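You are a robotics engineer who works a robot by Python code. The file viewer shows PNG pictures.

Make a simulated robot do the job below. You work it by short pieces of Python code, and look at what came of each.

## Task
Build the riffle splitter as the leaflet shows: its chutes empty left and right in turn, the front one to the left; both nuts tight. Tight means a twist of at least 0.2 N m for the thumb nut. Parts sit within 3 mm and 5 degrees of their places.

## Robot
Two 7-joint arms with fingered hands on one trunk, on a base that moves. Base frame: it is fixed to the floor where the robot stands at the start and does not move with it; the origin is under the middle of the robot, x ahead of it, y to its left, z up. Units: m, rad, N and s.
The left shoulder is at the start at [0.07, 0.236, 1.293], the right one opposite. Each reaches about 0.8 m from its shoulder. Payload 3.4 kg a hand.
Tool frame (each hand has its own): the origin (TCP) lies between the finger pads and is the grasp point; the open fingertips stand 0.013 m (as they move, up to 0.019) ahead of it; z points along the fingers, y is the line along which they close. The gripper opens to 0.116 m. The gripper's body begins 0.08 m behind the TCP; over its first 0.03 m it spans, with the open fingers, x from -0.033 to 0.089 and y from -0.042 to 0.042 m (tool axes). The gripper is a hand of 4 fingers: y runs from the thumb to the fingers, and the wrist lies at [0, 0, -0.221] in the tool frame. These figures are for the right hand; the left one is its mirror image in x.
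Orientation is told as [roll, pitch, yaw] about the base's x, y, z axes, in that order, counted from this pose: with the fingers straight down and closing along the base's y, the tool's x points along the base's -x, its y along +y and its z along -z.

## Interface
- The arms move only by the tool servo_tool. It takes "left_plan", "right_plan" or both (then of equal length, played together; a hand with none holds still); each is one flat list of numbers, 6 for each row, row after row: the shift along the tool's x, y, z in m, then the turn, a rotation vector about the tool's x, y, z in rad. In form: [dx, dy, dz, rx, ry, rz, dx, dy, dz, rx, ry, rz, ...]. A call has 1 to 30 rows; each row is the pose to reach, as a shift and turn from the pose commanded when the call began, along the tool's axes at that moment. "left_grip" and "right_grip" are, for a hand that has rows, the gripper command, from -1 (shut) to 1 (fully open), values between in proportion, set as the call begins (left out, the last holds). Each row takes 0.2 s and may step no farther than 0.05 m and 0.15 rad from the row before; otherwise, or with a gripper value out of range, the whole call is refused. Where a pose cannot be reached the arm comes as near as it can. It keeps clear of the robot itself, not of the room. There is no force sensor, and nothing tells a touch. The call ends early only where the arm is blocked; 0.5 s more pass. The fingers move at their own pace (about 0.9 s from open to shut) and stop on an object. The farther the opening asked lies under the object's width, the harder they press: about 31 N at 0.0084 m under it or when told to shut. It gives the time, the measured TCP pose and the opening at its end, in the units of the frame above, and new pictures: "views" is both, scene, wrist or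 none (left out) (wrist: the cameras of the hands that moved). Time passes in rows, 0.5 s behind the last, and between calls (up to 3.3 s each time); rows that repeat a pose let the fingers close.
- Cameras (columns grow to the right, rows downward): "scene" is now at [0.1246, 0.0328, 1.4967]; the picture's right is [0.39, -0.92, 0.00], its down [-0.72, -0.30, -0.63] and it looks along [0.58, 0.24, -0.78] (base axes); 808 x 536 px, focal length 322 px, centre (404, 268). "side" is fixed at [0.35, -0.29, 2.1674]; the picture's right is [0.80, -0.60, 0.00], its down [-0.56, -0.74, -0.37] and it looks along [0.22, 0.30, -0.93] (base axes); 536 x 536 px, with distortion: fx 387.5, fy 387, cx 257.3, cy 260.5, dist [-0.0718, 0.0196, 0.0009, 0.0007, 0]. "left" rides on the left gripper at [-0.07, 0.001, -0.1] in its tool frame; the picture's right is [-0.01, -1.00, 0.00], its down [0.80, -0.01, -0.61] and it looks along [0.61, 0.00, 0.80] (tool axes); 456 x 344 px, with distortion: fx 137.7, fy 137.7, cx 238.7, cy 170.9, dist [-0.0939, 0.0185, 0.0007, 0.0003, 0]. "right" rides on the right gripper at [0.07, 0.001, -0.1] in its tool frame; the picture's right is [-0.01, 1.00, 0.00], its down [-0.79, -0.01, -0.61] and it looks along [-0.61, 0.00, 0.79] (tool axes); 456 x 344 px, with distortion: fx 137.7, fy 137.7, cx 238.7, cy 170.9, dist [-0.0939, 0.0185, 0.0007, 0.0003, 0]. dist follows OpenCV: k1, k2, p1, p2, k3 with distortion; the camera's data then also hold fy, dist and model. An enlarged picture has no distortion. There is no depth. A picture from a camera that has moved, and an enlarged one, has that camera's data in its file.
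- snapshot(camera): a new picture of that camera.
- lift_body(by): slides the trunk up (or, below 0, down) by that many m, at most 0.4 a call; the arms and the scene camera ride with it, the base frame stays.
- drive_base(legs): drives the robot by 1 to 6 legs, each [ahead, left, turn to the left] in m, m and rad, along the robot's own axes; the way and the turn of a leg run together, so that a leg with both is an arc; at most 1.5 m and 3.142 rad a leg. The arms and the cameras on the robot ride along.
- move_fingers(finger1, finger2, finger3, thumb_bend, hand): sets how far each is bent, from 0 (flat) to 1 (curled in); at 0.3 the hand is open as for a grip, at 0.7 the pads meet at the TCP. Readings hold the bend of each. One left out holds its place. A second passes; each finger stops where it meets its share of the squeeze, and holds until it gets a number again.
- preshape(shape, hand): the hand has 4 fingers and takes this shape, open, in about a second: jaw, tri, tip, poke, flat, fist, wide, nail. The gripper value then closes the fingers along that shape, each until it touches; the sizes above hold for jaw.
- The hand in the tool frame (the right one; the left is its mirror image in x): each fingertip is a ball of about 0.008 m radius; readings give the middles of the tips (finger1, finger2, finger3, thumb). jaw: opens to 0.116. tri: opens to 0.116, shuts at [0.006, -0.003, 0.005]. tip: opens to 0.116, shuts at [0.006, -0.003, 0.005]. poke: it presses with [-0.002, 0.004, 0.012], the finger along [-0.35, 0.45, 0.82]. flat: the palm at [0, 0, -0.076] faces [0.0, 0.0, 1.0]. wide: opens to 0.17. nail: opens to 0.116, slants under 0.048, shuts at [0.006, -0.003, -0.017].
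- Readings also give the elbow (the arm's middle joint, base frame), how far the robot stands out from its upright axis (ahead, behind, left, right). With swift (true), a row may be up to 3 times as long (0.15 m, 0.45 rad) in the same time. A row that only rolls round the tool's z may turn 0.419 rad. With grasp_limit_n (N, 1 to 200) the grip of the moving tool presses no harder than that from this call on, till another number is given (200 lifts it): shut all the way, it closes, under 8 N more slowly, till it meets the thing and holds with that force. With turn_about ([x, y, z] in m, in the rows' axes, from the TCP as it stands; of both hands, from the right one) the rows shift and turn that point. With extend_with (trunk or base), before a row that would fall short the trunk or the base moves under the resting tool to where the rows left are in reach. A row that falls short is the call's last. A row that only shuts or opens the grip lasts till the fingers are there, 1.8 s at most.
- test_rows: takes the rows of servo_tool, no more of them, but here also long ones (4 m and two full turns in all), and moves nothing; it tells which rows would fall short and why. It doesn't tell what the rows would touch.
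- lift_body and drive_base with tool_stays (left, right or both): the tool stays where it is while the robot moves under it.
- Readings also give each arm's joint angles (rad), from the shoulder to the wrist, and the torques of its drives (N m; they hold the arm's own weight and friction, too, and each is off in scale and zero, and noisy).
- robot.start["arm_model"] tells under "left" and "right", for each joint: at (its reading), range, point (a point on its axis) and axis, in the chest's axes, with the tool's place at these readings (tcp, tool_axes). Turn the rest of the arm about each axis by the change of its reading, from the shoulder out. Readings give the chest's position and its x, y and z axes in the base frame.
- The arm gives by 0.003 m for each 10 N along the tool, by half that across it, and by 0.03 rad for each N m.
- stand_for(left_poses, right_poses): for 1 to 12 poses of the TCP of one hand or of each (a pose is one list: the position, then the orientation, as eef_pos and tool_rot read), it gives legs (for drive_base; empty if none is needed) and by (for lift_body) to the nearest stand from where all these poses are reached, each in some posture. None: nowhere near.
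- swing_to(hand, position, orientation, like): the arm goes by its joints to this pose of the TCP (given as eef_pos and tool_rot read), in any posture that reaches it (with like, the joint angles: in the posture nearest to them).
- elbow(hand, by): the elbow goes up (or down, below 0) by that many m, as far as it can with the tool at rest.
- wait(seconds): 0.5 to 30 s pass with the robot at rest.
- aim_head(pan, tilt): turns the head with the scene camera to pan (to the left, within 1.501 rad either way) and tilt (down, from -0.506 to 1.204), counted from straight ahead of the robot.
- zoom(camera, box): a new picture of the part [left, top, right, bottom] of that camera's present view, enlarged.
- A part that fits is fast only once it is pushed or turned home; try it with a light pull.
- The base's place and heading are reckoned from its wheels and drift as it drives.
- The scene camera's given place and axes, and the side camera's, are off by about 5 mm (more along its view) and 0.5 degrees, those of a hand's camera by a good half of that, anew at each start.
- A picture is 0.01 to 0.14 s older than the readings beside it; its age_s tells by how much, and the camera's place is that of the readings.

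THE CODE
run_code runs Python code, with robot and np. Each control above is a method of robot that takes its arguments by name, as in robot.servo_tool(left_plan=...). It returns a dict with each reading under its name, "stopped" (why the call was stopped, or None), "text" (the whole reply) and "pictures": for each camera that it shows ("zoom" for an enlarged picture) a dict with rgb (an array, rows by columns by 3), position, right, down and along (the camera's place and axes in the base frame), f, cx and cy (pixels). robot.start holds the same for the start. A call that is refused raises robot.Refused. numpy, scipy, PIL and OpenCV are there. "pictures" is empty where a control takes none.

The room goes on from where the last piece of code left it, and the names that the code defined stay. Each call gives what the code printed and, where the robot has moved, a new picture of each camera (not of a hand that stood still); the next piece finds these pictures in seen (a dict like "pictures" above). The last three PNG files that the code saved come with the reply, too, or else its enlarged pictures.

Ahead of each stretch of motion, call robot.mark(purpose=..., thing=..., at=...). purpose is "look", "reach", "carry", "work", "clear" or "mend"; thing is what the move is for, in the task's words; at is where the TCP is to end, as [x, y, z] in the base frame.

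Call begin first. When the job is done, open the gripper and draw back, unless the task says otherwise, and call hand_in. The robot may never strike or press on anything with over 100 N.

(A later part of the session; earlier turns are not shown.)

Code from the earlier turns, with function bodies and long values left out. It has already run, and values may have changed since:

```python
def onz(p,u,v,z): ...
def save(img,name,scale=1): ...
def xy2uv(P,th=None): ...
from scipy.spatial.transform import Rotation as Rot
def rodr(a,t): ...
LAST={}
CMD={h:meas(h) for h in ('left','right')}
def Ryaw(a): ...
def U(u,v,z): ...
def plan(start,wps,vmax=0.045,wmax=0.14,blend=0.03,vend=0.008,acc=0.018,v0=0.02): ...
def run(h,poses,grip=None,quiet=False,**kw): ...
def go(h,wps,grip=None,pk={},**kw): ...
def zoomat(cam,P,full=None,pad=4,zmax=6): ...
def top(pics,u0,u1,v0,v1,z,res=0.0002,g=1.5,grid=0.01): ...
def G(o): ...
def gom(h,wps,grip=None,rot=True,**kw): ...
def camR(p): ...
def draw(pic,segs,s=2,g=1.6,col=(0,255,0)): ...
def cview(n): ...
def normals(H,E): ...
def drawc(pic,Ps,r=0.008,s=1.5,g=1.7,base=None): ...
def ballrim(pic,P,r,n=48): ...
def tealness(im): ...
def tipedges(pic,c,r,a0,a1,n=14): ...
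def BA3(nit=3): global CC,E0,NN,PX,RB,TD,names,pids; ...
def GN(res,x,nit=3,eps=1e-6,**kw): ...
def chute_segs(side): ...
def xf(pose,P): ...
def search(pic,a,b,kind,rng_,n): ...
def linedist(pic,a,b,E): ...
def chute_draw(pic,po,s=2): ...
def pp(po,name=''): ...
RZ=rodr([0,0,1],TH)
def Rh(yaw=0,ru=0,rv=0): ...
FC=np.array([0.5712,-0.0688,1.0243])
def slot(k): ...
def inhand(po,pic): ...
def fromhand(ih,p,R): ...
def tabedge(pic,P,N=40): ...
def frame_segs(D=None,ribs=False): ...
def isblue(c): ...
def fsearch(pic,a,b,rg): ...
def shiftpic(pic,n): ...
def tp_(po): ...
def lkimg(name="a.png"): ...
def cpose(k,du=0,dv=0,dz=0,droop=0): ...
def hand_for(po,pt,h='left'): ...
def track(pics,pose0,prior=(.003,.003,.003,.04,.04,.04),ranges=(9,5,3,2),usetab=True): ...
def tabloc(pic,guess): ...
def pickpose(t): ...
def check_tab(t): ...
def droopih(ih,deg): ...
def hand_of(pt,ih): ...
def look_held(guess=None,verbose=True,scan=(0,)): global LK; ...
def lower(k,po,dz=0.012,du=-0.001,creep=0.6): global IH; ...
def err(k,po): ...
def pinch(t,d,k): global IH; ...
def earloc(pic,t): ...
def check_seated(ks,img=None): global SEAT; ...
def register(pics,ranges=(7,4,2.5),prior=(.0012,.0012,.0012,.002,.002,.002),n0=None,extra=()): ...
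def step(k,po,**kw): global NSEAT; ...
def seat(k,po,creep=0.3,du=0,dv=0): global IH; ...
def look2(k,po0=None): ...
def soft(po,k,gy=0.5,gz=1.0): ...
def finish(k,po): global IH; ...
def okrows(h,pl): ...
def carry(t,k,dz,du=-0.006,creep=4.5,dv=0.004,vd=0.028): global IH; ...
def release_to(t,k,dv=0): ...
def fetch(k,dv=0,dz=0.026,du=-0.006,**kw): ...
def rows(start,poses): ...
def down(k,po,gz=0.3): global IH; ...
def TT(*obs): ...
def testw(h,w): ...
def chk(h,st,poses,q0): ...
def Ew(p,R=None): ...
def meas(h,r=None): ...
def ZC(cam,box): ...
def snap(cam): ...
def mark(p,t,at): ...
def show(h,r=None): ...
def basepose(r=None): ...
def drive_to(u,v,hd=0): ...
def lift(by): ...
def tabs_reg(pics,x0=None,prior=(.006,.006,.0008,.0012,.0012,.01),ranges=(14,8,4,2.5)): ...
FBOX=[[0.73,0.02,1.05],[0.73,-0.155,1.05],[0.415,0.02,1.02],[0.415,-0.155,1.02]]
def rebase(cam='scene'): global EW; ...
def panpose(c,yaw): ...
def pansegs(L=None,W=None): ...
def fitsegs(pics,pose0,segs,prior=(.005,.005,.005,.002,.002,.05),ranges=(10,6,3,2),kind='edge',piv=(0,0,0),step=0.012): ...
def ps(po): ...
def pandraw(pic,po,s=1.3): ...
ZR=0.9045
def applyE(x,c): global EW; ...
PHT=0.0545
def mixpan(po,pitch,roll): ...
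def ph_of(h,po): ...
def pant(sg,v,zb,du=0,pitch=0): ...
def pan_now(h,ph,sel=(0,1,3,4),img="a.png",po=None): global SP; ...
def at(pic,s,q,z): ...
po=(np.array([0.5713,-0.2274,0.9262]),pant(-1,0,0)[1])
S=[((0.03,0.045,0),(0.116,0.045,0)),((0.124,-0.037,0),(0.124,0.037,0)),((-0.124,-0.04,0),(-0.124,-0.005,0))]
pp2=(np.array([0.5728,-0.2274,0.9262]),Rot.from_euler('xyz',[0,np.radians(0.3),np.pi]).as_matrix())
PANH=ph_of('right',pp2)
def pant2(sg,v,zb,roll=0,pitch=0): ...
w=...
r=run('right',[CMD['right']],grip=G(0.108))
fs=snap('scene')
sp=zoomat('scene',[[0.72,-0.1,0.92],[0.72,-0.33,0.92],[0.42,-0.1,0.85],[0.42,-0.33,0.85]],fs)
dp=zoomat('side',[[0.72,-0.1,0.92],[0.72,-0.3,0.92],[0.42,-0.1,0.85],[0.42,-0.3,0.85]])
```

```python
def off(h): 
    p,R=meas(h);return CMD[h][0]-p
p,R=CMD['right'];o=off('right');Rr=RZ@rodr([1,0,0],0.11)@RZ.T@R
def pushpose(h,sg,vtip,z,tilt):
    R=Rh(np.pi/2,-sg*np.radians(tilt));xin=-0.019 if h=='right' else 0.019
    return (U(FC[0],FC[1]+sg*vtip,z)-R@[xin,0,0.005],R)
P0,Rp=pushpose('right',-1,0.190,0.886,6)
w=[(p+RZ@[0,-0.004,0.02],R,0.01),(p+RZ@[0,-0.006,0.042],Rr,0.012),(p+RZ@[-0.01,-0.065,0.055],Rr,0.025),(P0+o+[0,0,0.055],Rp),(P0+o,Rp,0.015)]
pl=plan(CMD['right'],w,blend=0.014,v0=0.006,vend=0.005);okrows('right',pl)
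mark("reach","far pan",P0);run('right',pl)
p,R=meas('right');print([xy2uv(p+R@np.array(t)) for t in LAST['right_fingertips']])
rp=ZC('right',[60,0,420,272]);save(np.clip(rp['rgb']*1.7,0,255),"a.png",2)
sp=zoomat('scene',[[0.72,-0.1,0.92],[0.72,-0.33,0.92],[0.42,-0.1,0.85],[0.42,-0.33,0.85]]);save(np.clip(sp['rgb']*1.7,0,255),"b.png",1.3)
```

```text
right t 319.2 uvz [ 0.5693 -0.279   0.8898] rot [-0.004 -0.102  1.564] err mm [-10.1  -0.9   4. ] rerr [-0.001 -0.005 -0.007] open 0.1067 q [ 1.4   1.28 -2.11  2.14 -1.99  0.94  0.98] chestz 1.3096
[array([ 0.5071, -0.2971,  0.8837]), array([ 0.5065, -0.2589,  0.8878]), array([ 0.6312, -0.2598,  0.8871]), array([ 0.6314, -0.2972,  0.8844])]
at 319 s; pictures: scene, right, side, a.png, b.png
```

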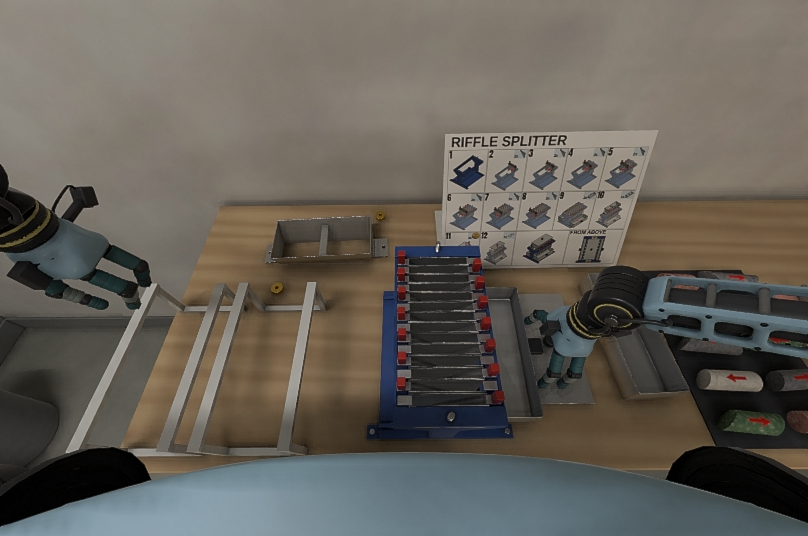

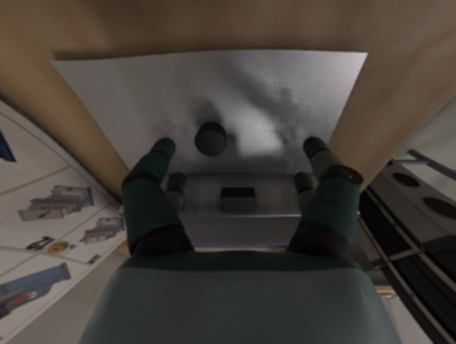

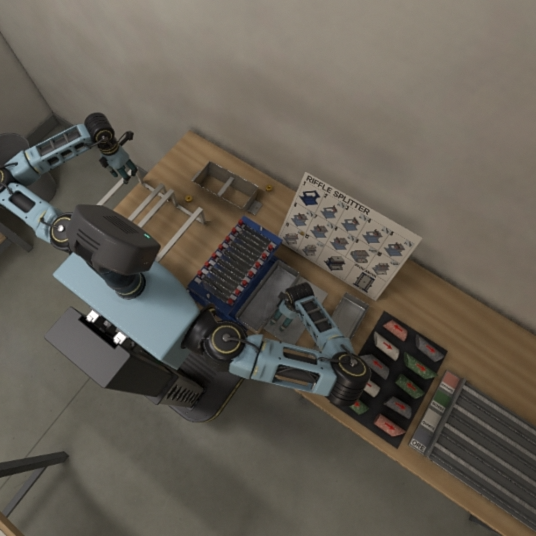

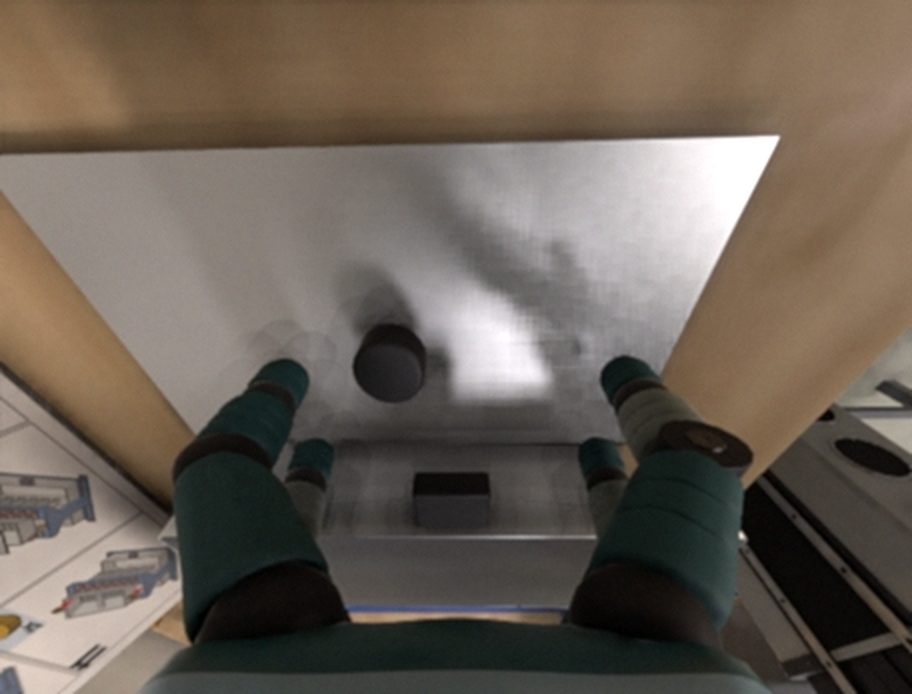

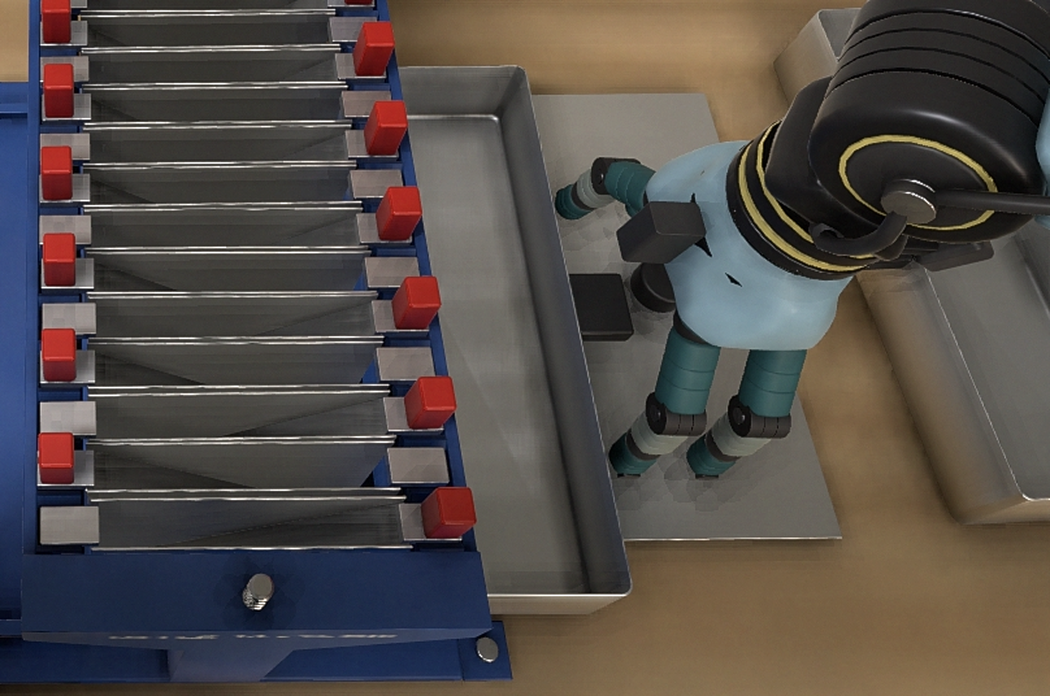

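```python
o=off('right');Pa,Ra=pushpose('right',-1,0.15,0.887,11);Pb,Rb=pushpose('right',-1,0.1075,0.888,15)
mark("work","far pan",Pb)
go('right',[(Pa+o,Ra,0.009),(Pb+o,Rb,0.007)],pk=dict(v0=0.005,vend=0.003,blend=0.01))
p,R=meas('right');print([xy2uv(p+R@np.array(t)) for t in LAST['right_fingertips']])
fd=snap('side');fp=zoomat('side',FBOX,fd,pad=10);x,inf=tabs_reg([fp],prior=(.002,.002,.001,.001,.001,.0015),ranges=(5,4,2.5))
dp=shiftpic(zoomat('side',[[0.72,-0.07,0.92],[0.72,-0.22,0.92],[0.42,-0.07,0.85],[0.42,-0.22,0.85]],fd),x)
T=pant(-1,0.057,0.854);save(pandraw(dp,T,1.8),"a.png")
rp=ZC('right',[60,0,420,272]);save(np.clip(rp['rgb']*1.7,0,255),"b.png",2)
```

```text
right t 322.0 uvz [ 0.573  -0.1971  0.8866] rot [-0.003 -0.263  1.571] err mm [-8.3 -2.1  2.7] rerr [ 0.002 -0.002 -0.   ] open 0.1067 q [ 1.39  1.11 -2.12  2.14 -1.94  0.8   1.1 ] chestz 1.306
[array([ 0.5109, -0.2145,  0.8777]), array([ 0.5111, -0.1781,  0.8866]), array([ 0.6348, -0.1773,  0.887 ]), array([ 0.6352, -0.2138,  0.8784])]
at 322 s; pictures: scene, right, side, a.png, b.png
```

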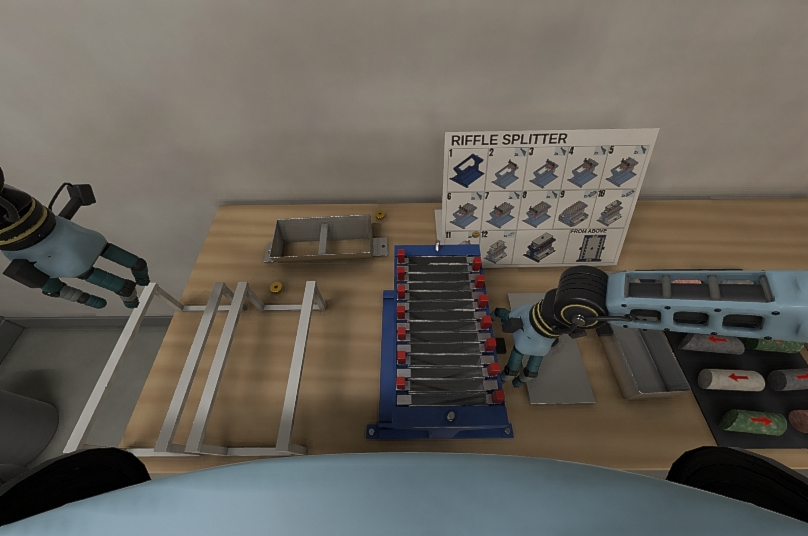

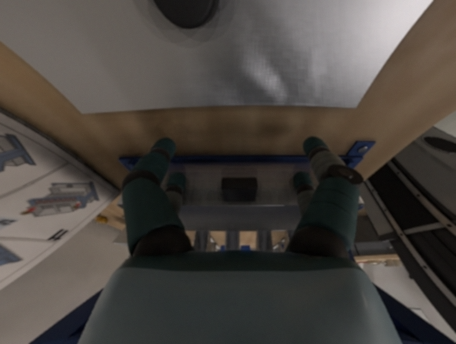

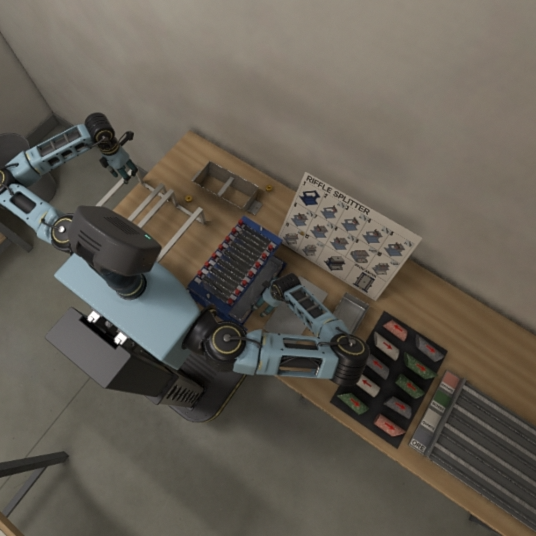

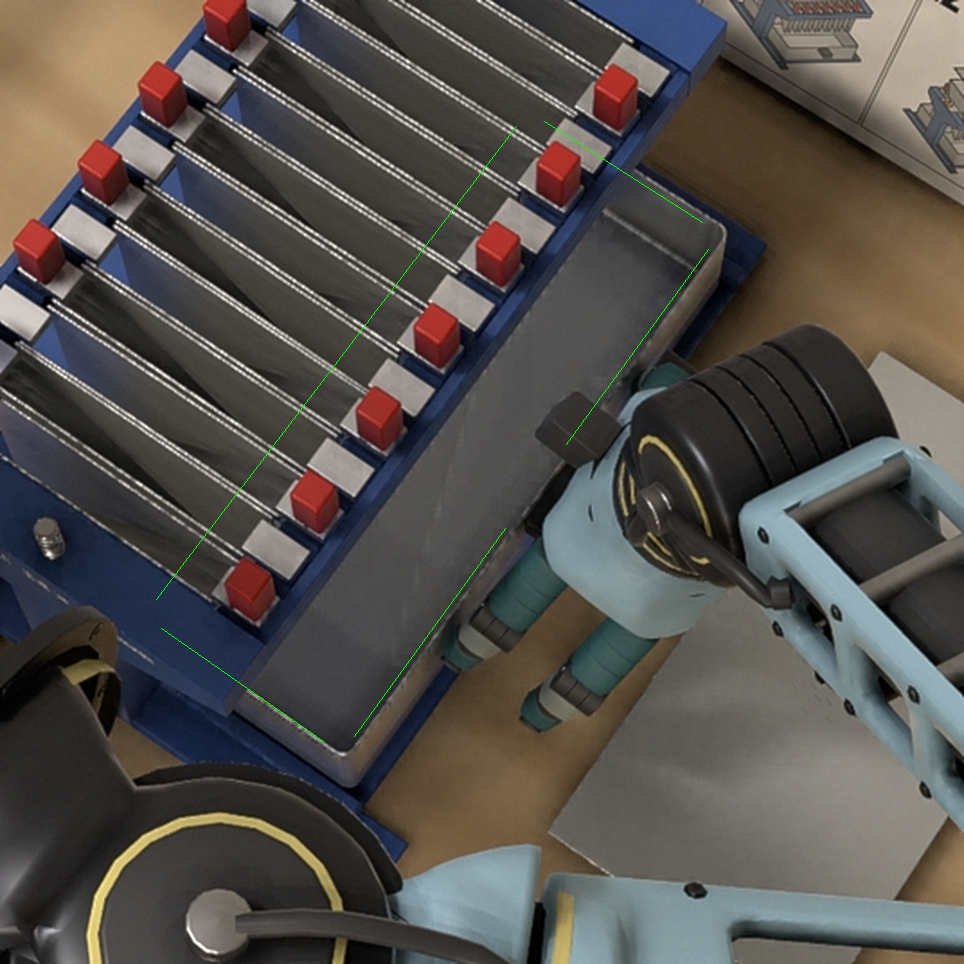

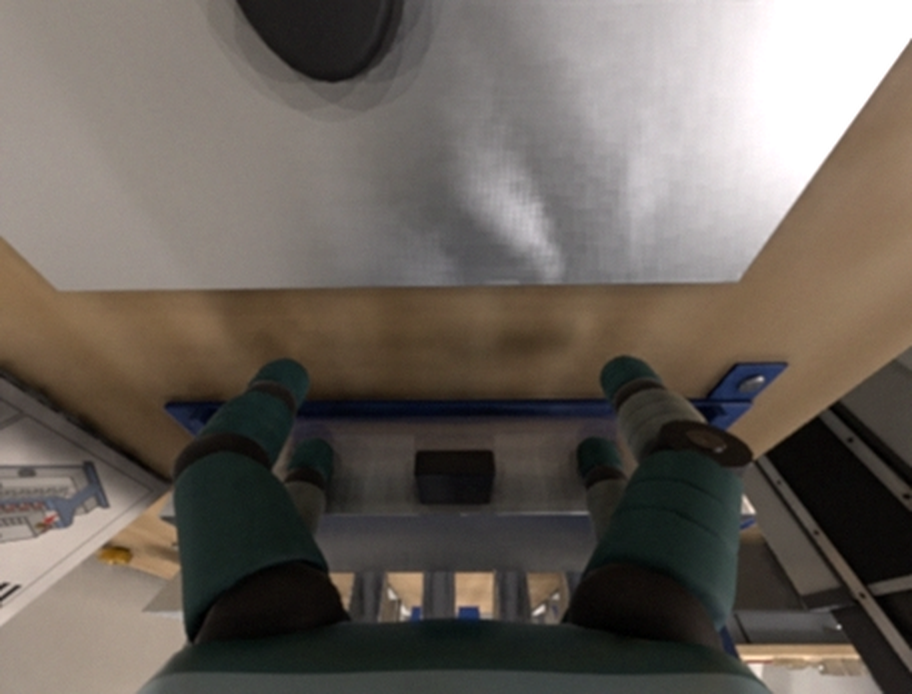

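```python
def rimv(sg,cam='side',segs=None):
    fd=snap(cam);fp=zoomat(cam,FBOX,fd,pad=10);x,inf=tabs_reg([fp],prior=(.002,.002,.001,.001,.001,.0015),ranges=(5,4,2.5))
    return shiftpic(zoomat(cam,[[0.72,FC[1],0.92],[0.72,FC[1]+sg*0.15,0.92],[0.42,FC[1],0.85],[0.42,FC[1]+sg*0.15,0.85]],fd),x)
b4=top([dp],0.43,0.52,-0.20,-0.14,0.9085,0.00016,2.0)
p,R=CMD['right'];go('right',[(p+RZ@[0,0.004,0],R,0.002)],pk=dict(v0=0.002,vend=0.002))
dp2=rimv(-1);af=top([dp2],0.43,0.52,-0.20,-0.14,0.9085,0.00016,2.0)
save(np.hstack([b4,af,top([dp],0.63,0.72,-0.20,-0.14,0.9085,0.00016,2.0),top([dp2],0.63,0.72,-0.20,-0.14,0.9085,0.00016,2.0)]),"a.png")
```

```text
right t 322.9 uvz [ 0.5744 -0.1958  0.886 ] rot [-0.001 -0.262  1.572] err mm [-7.  -4.7  2.1] rerr [ 0.    -0.001  0.001] open 0.107 q [ 1.39  1.1  -2.12  2.13 -1.94  0.8   1.11] chestz 1.3061
Traceback (most recent call last):
  File "code80", line 8, in <module>
    save(np.hstack([b4,af,top([dp],0.63,0.72,-0.20,-0.14,0.9085,0.00016,2.0),top([dp2],0.63,0.72,-0.20,-0.14,0.9085,0.00016,2.0)]),"a.png")
         ~~~~~~~~~^^^^^^^^^^^^^^^^^^^^^^^^^^^^^^^^^^^^^^^^^^^^^^^^^^^^^^^^^^^^^^^^^^^^^^^^^^^^^^^^^^^^^^^^^^^^^^^^^^^^^^^^^^^^^^^^
ValueError: all the input array dimensions except for the concatenation axis must match exactly, but along dimension 0, the array at index 0 has size 563 and the array at index 2 has size 562
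at 323 s; pictures: scene, side, 698_zoom.png, 699_zoom.png
```

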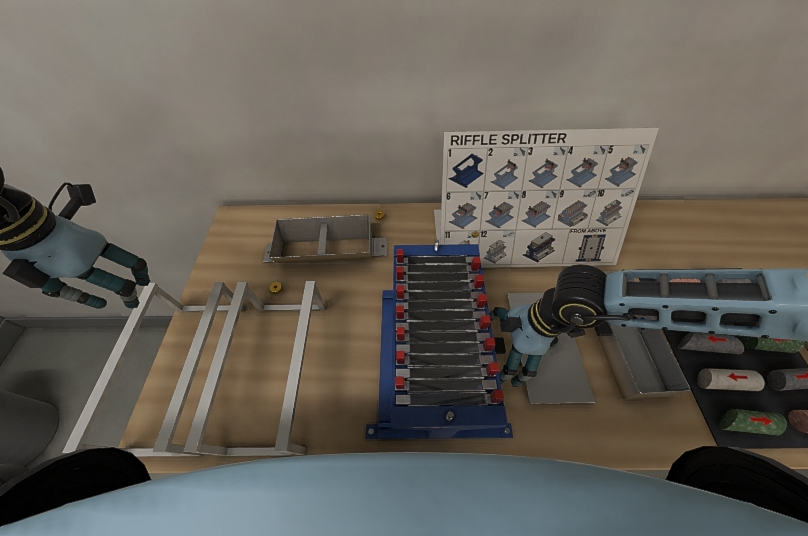

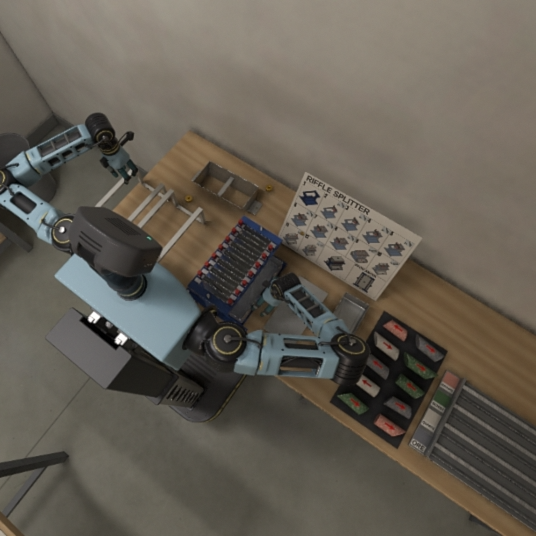

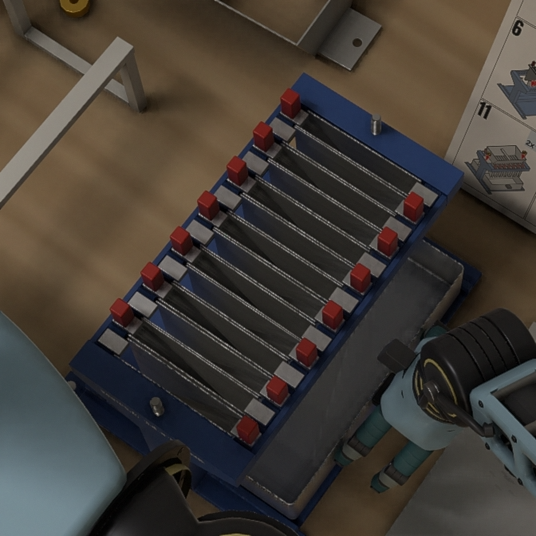

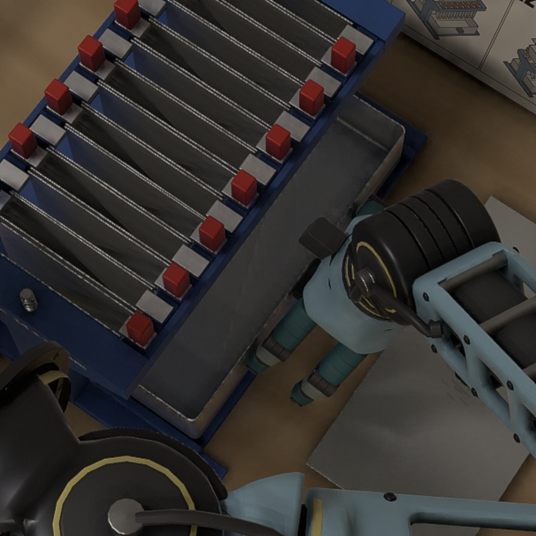

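```python
def hs(ims):
    H=max(i.shape[0] for i in ims);return np.hstack([np.pad(i,((0,H-i.shape[0]),(0,4),(0,0))) for i in ims])
save(hs([b4,af,top([dp],0.63,0.72,-0.20,-0.14,0.9085,0.00016,2.0),top([dp2],0.63,0.72,-0.20,-0.14,0.9085,0.00016,2.0)]),"a.png")
```

```text
at 323 s; pictures: a.png
```

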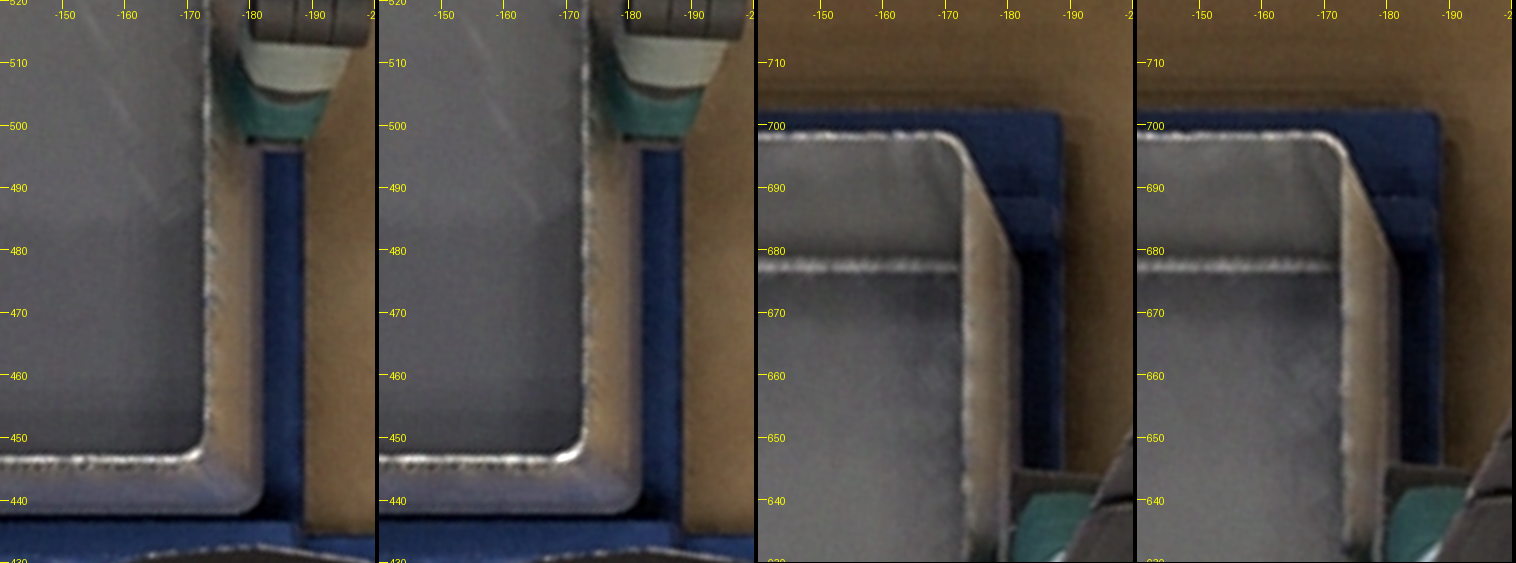

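```python
PL,PW=0.250,0.091
o=RZ@np.array([0.008,0.0005,-0.003]);p,R=CMD['right']
PAN1=panpose([0.6098,-0.4593,ZR],np.radians(2.7))
gp=xf(PAN1,[0.0455,0,0])[0];Rg=Ryaw(np.pi+np.radians(2.7))
w=[(p+RZ@[0,-0.035,0.012],R,0.015),(p+RZ@[0.0,-0.075,0.075],Ryaw(np.pi/2+0.1),0.03),(U(gp[0],gp[1],0.985)+o,Rg),(U(gp[0],gp[1],0.945)+o,Rg,0.02)]
pl=plan(CMD['right'],w,blend=0.025,v0=0.008,vend=0.006)
testw('right',pl[::2]+[(U(gp[0],gp[1],0.891)+o,Rg),(U(gp[0]-.02,gp[1],1.125)+o,Rg),(U(0.617,0.09,1.125)+o,Ryaw(np.pi)),(U(0.617,0.09,0.91)+o,Ryaw(np.pi)),(U(0.617,0.058,0.892)+o,Rh(np.pi,-0.05,0.05))])
mark("clear","far pan",w[1][0]);mark("reach","near pan",U(gp[0],gp[1],0.891))
run('right',pl,grip=1)
fr=snap('right');rp=zoomat('right',[[0.74,-0.40,0.905],[0.74,-0.52,0.905],[0.48,-0.40,0.905],[0.48,-0.52,0.905]],fr)
po_,i_=fitsegs([rp],PAN1,pansegs(),prior=(.006,.006,.001,.002,.002,.04),ranges=(12,8,4,2));print(ps(po_),i_)
save(pandraw(rp,po_,2),"a.png")
```

```text
every row is in reach
right t 327.5 uvz [ 0.656  -0.4586  0.9436] rot [ 0.     0.004 -3.094] err mm [-7.3 -2.   1.6] rerr [ 0.001 -0.004  0.001] open 0.1146 q [ 1.52  1.41 -1.97  1.69 -1.64  1.13 -1.32] chestz 1.3103
([0.6115, -0.4584, 0.9046], [0.0, -0.01, 2.39]) {'n': 47, 'inl': 1.0}
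at 328 s; pictures: scene, right, side, a.png
```

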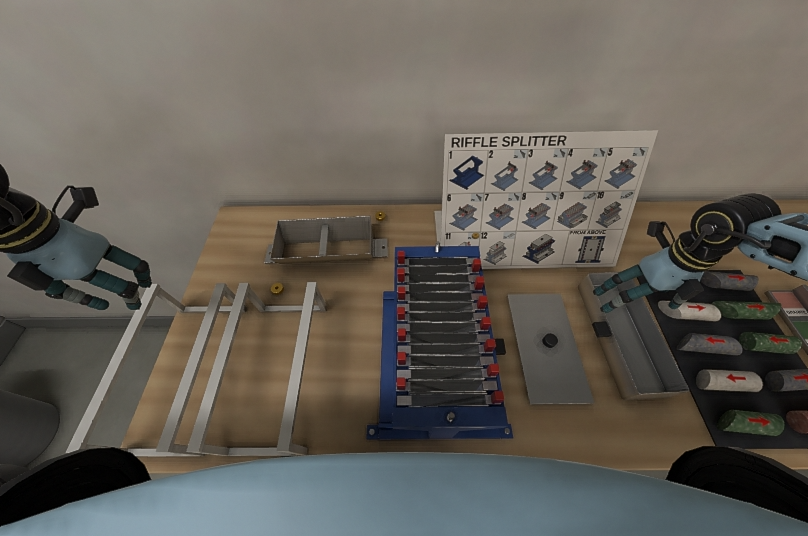

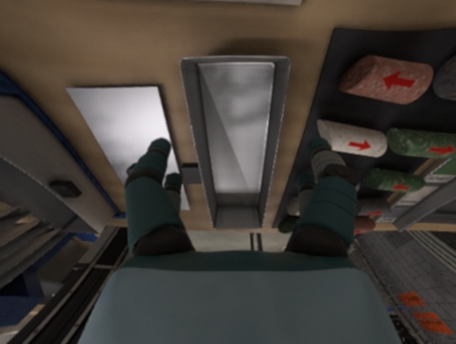

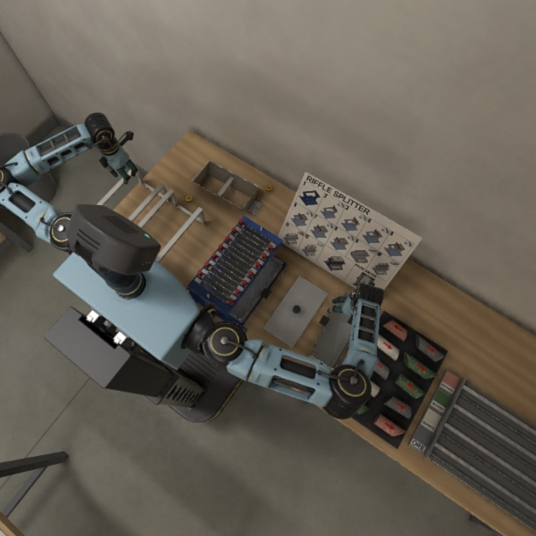

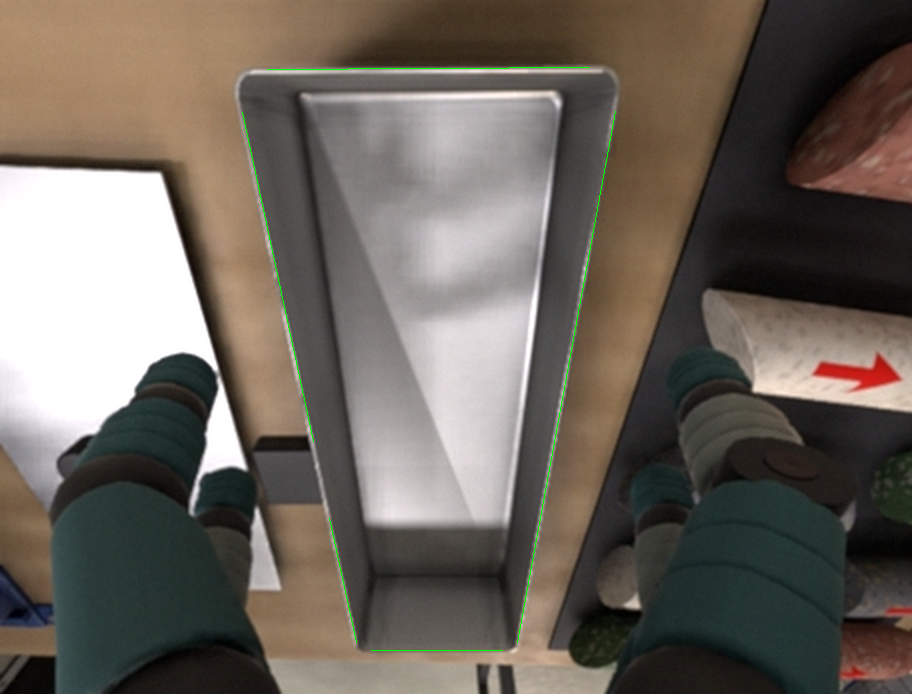

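```python
PAN1=po_;gp=xf(PAN1,[0.045,0,0])[0];yaw=np.arctan2(PAN1[1][1,0],PAN1[1][0,0]);Rg=Ryaw(np.pi+yaw)
gom('right',[(U(gp[0],gp[1],0.92),Rg,0.015),(U(gp[0],gp[1],0.891),Rg,0.015)],rot=False,pk=dict(v0=0.008,vend=0.005,blend=0.015))
r=run('right',[CMD['right']],grip=-1);print(r['right_fingertips'])
PANH=ph_of('right',PAN1);rg0=ZC('right',[60,0,420,272])
t3=hand_for(PAN1,pant(1,0.160,0.885,pitch=1.5),'right');p,R=CMD['right'];c=xy2uv(p);e=xy2uv(t3[0])
w=[(p+[0,0,0.08],R,0.03),(U(c[0]-0.015,c[1]+0.08,1.13),R),(U(e[0]+0.005,-0.15,1.135),t3[1]),(U(e[0],e[1],1.13),t3[1]),(*t3,0.028)]
mark("carry","near pan",hand_for(PAN1,pant(1,0.128,0.854),'right')[0])
pl=plan(CMD['right'],w,blend=0.04,v0=0.006,vend=0.006);okrows('right',pl);r=run('right',pl);print(r['right_elbow'])
p,R=meas('right');po=(RZ.T@(p+R@PANH[0]),RZ.T@R@PANH[1]);print(ps(po))
fs=snap('scene');fp=zoomat('scene',FBOX,fs,pad=10);x,inf=tabs_reg([fp],prior=(.001,.001,.0008,.0012,.0012,.0015),ranges=(5,4,2.5));print(x*1000,inf)
SP=shiftpic(zoomat('scene',[[0.73,0.0,0.94],[0.73,0.2,0.94],[0.41,0.0,0.85],[0.41,0.2,0.94]],fs),x);save(pandraw(SP,po,1.6),"a.png")
rg1=ZC('right',[60,0,420,272]);save(hs([np.clip(rg0['rgb']*1.7,0,255),pandraw(rg1,po,1)]),"b.png",1.6)
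```

```text
right t 329.7 uvz [ 0.6557 -0.4551  0.8929] rot [ 0.003  0.003 -3.105] err mm [-8.  -0.5  3.5] rerr [-0.002 -0.004 -0.005] open 0.1146 q [ 1.41  1.31 -2.    1.59 -1.64  0.98 -1.3 ] chestz 1.3103
right t 331.3 uvz [ 0.6557 -0.4545  0.8916] rot [ 0.003  0.003 -3.105] err mm [-8.  -0.   2.2] rerr [-0.002 -0.004 -0.005] open 0.0844 q [ 1.41  1.31 -2.    1.59 -1.64  0.98 -1.3 ] chestz 1.3103
[[0.019, 0.0506, 0.0041], [-0.0193, 0.0521, 0.0054], [-0.0187, -0.0497, 0.005], [0.0183, -0.0505, 0.0035]]
right t 337.2 uvz [0.6158 0.0923 0.9263] rot [ 0.001 -0.016 -3.141] err mm [-7.4 -0.6  3.4] rerr [ 0.002 -0.01   0.001] open 0.0836 q [ 1.44 -0.11 -1.96  1.39 -1.62  1.18 -0.04] chestz 1.3108
[0.6057, -0.0028, 1.2657]
([0.5717, 0.09, 0.9402], [0.12, 1.08, 0.33])
[ 0.178   0.123  -0.2005  0.278  -0.8179 -0.0201] {'tabs': 12, 'n': 284, 'inl': 0.85}
at 337 s; pictures: scene, right, side, a.png, b.png
```

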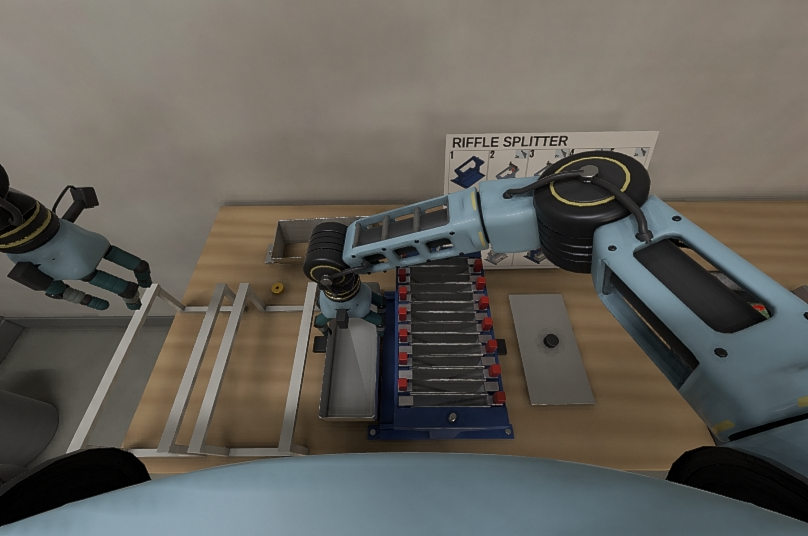

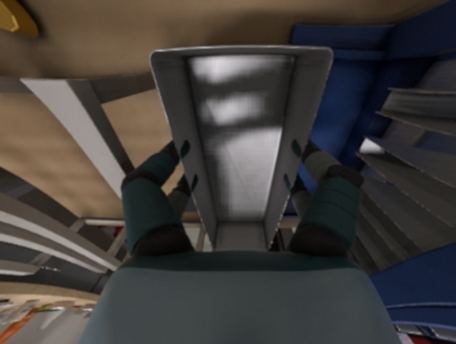

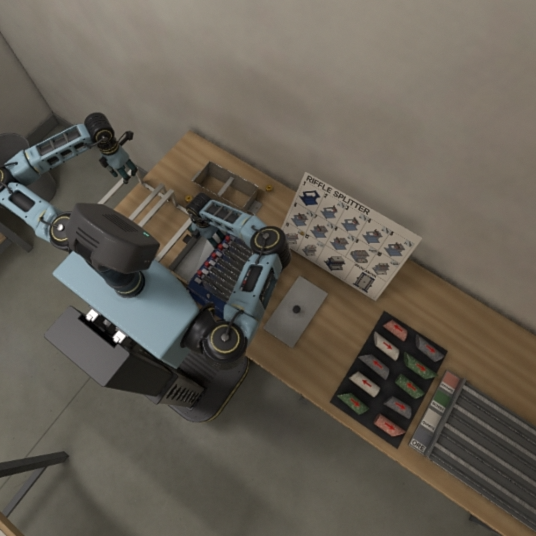

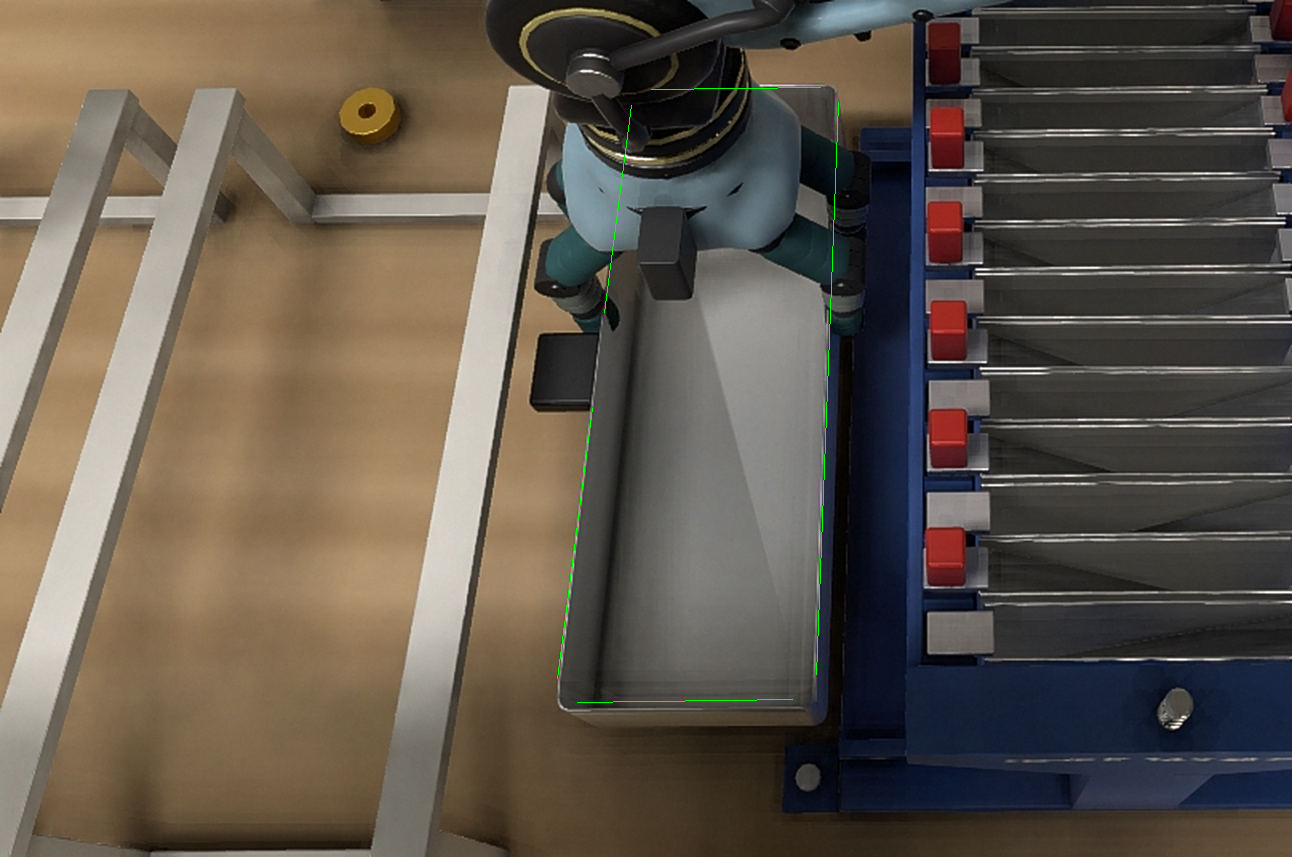

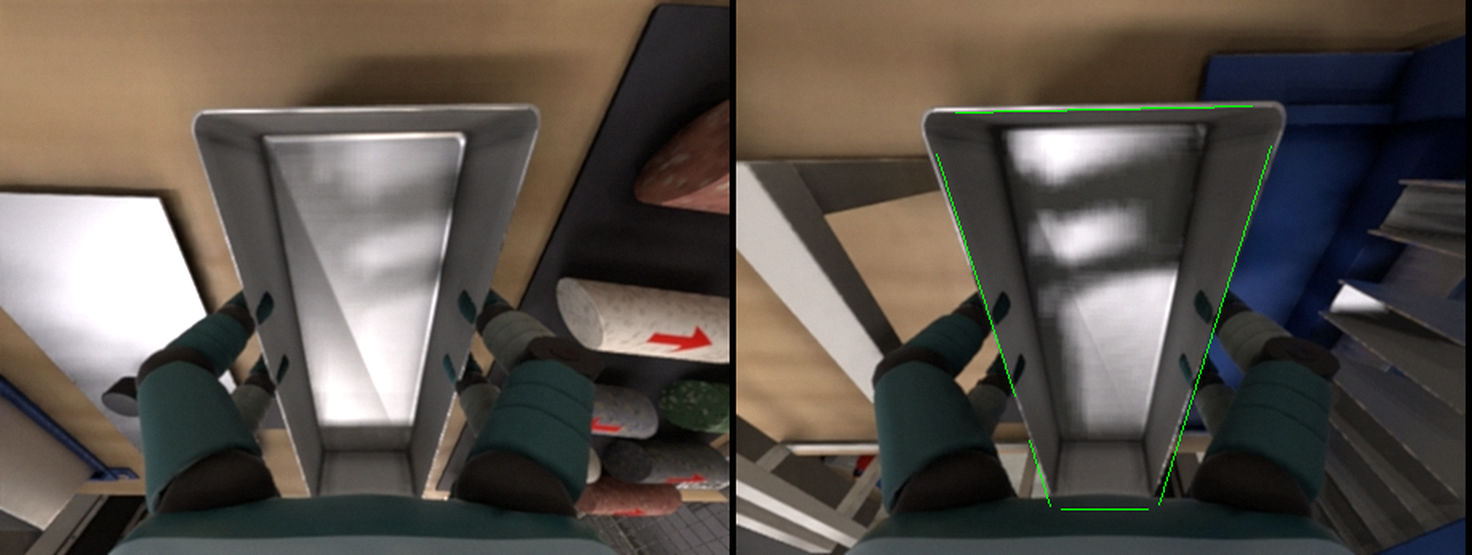

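```python
S=[((0.0,0.0455,0),(0.11,0.0455,0)),((0.0,-0.0455,0),(0.11,-0.0455,0)),((0.125,-0.037,0),(0.125,0.037,0))]
pa0,i0=fitsegs([rg0],PAN1,S,prior=(.004,.004,.003,.001,.001,.03),ranges=(8,4,2),step=0.006);print(ps(pa0),i0)
pm,Rm=meas('right');d0=(pa0[0]-PAN1[0])
pa1,i1=fitsegs([rg1],(po[0]+d0,po[1]),S,prior=(.001,.001,.0005,.02,.08,.02),ranges=(12,8,4,2),step=0.006,piv=(0.045,0,-0.018));print(ps(pa1),i1)
S2=[((-0.115,0.0455,0),(-0.02,0.0455,0)),((-0.115,-0.0455,0),(0.01,-0.0455,0)),((-0.125,-0.037,0),(-0.125,0.037,0)),((0.125,-0.04,0),(0.125,-0.024,0))]
pp1,i2=fitsegs([SP],(pa1[0]-d0,pa1[1]),S2,prior=(.004,.004,.0007,.004,.006,.01),ranges=(8,4,2),step=0.005);print(ps(pp1),i2)
print('ends: rim',xf(pp1,[[-.125,0,0],[.125,0,0]]),'bottom',xf(pp1,[[-.125,0,-PHT],[.125,0,-PHT]]))
print('guide inner top front',at(SP,1.6,(870,741),0.865),'back',at(SP,1.6,(885,149),0.865),at(SP,1.6,(885,161),0.854),'near bottom',at(SP,1.6,(700,725),xf(pp1,[-.125,0,-PHT+0.002])[0][2]))
```

```text
([0.612, -0.4577, 0.9049], [0.0, -0.01, 1.54]) {'n': 46, 'inl': 1.0}
([0.5715, 0.0916, 0.938], [-0.43, -1.1, -0.33]) {'n': 48, 'inl': 1.0}
([0.5706, 0.0905, 0.9375], [-0.43, -1.25, 0.1]) {'n': 61, 'inl': 1.0}
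ends: rim [[0.4456 0.0902 0.9347]
 [0.6955 0.0907 0.9402]] bottom [[0.4468 0.0898 0.8802]
 [0.6967 0.0903 0.8857]]
guide inner top front [0.4435 0.0293 0.865 ] back [0.7045 0.0284 0.865 ] [0.7037 0.029  0.854 ] near bottom [0.4473 0.0934 0.8822]
at 337 s; pictures: none, as the robot has not moved
```

```python
w=[(*hand_for(pp1,pant2(1,0.153,0.872,0,0.3),'right'),0.008),(*hand_for(pp1,pant2(1,0.147,0.8615,0,0.4),'right'),0.006),(*hand_for(pp1,pant2(1,0.129,0.860,1.0,0.6),'right'),0.008),(*hand_for(pp1,pant2(1,0.126,0.854,3.0,0.7),'right'),0.005)]
go('right',w,pk=dict(v0=0.005,vend=0.003,blend=0.008))
mark("clear","near pan",CMD['right'][0]+[0,0,0.04])
r=run('right',[CMD['right']],grip=G(0.104));print(r['right_fingertips'])
fs=snap('scene');sp=zoomat('scene',[[0.73,-0.02,0.94],[0.73,0.2,0.94],[0.41,-0.02,0.85],[0.41,0.2,0.94]],fs);save(np.clip(sp['rgb']*1.7,0,255),"a.png",1.4)
```

```text
right t 339.5 uvz [0.6165 0.0653 0.9031] rot [ 0.041 -0.048  3.136] err mm [-7.4  3.6 11.1] rerr [ 0.008 -0.011 -0.001] open 0.0836 q [ 1.4  -0.07 -2.    1.38 -1.62  1.18 -0.09] chestz 1.3101
right t 341.6 uvz [0.6176 0.0603 0.8945] rot [ 0.044 -0.055  3.135] err mm [-6.3 -1.3  2.5] rerr [ 0.003 -0.005 -0.002] open 0.1024 q [ 1.39 -0.07 -2.    1.37 -1.62  1.17 -0.09] chestz 1.3114
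[[0.0195, 0.0595, 0.0033], [-0.0191, 0.0599, 0.0041], [-0.0191, -0.0591, 0.0054], [0.0182, -0.0596, 0.0042]]
at 342 s; pictures: scene, right, side, a.png
```

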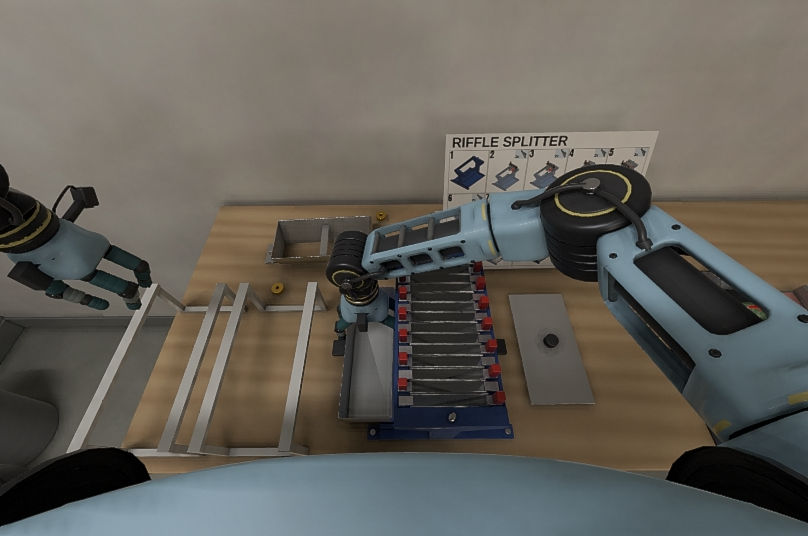

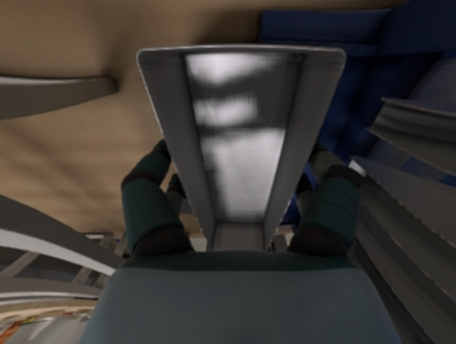

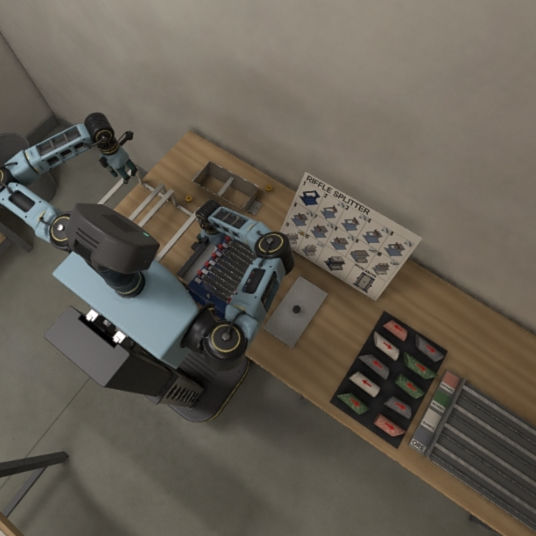

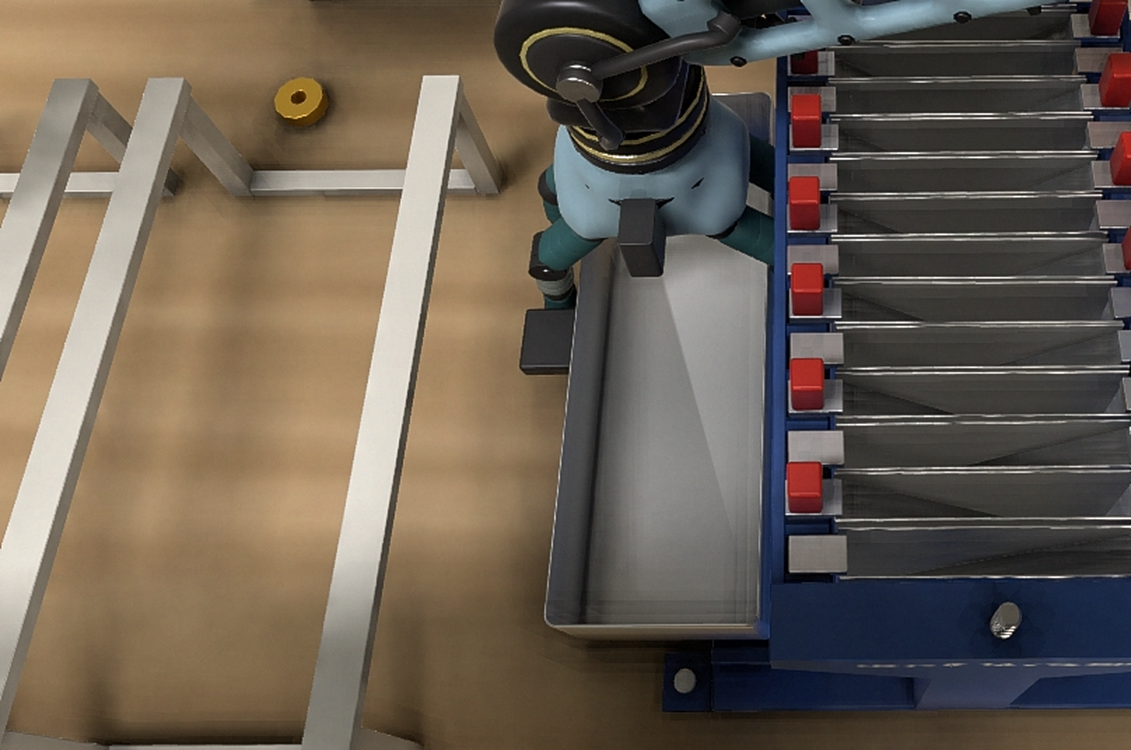

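```python
import inspect
show('right'); show('left')
```

```text
right t 341.6 uvz [0.6176 0.0603 0.8945] rot [ 0.044 -0.055  3.135] err mm [-6.3 -1.3  2.5] rerr [ 0.003 -0.005 -0.002] open 0.1024 q [ 1.39 -0.07 -2.    1.37 -1.62  1.17 -0.09] chestz 1.3114
left t 341.6 uvz [0.5922 0.4066 1.0945] rot [0.002 0.003 0.   ] err mm [-2.8 -3.  -0.5] rerr [ 0.001  0.003 -0.002] open 0.0313 q [ 1.78  1.73 -1.74  2.14 -1.58  1.62 -1.15] chestz 1.3114
at 342 s; pictures: none, as the robot has not moved
```

```python
pd=rimv(+1,'side'); ps_=rimv(+1,'scene')
po=pant(+1,0.126,0.854)
save(hs([pandraw(pd,po,1.6),pandraw(ps_,po,1.2)]),'a',1)
pw=snap('right')
save(np.clip(pw['rgb']*1.6,0,255).astype(np.uint8),'b',2.5)
pl_=snap('left')
save(np.clip(pl_['rgb']*1.6,0,255).astype(np.uint8),'c',2.5)
```

```text
Traceback (most recent call last):
  File "code87", line 4, in <module>
    save(hs([pandraw(pd,po,1.6),pandraw(ps_,po,1.2)]),'a',1)
    ~~~~^^^^^^^^^^^^^^^^^^^^^^^^^^^^^^^^^^^^^^^^^^^^^^^^^^^^
  File "code2", line 33, in save
    im.save(name)
    ~~~~~~~^^^^^^
ValueError: unknown file extension:
at 342 s; pictures: 723_zoom.png, 725_zoom.png, 726_zoom.png
```

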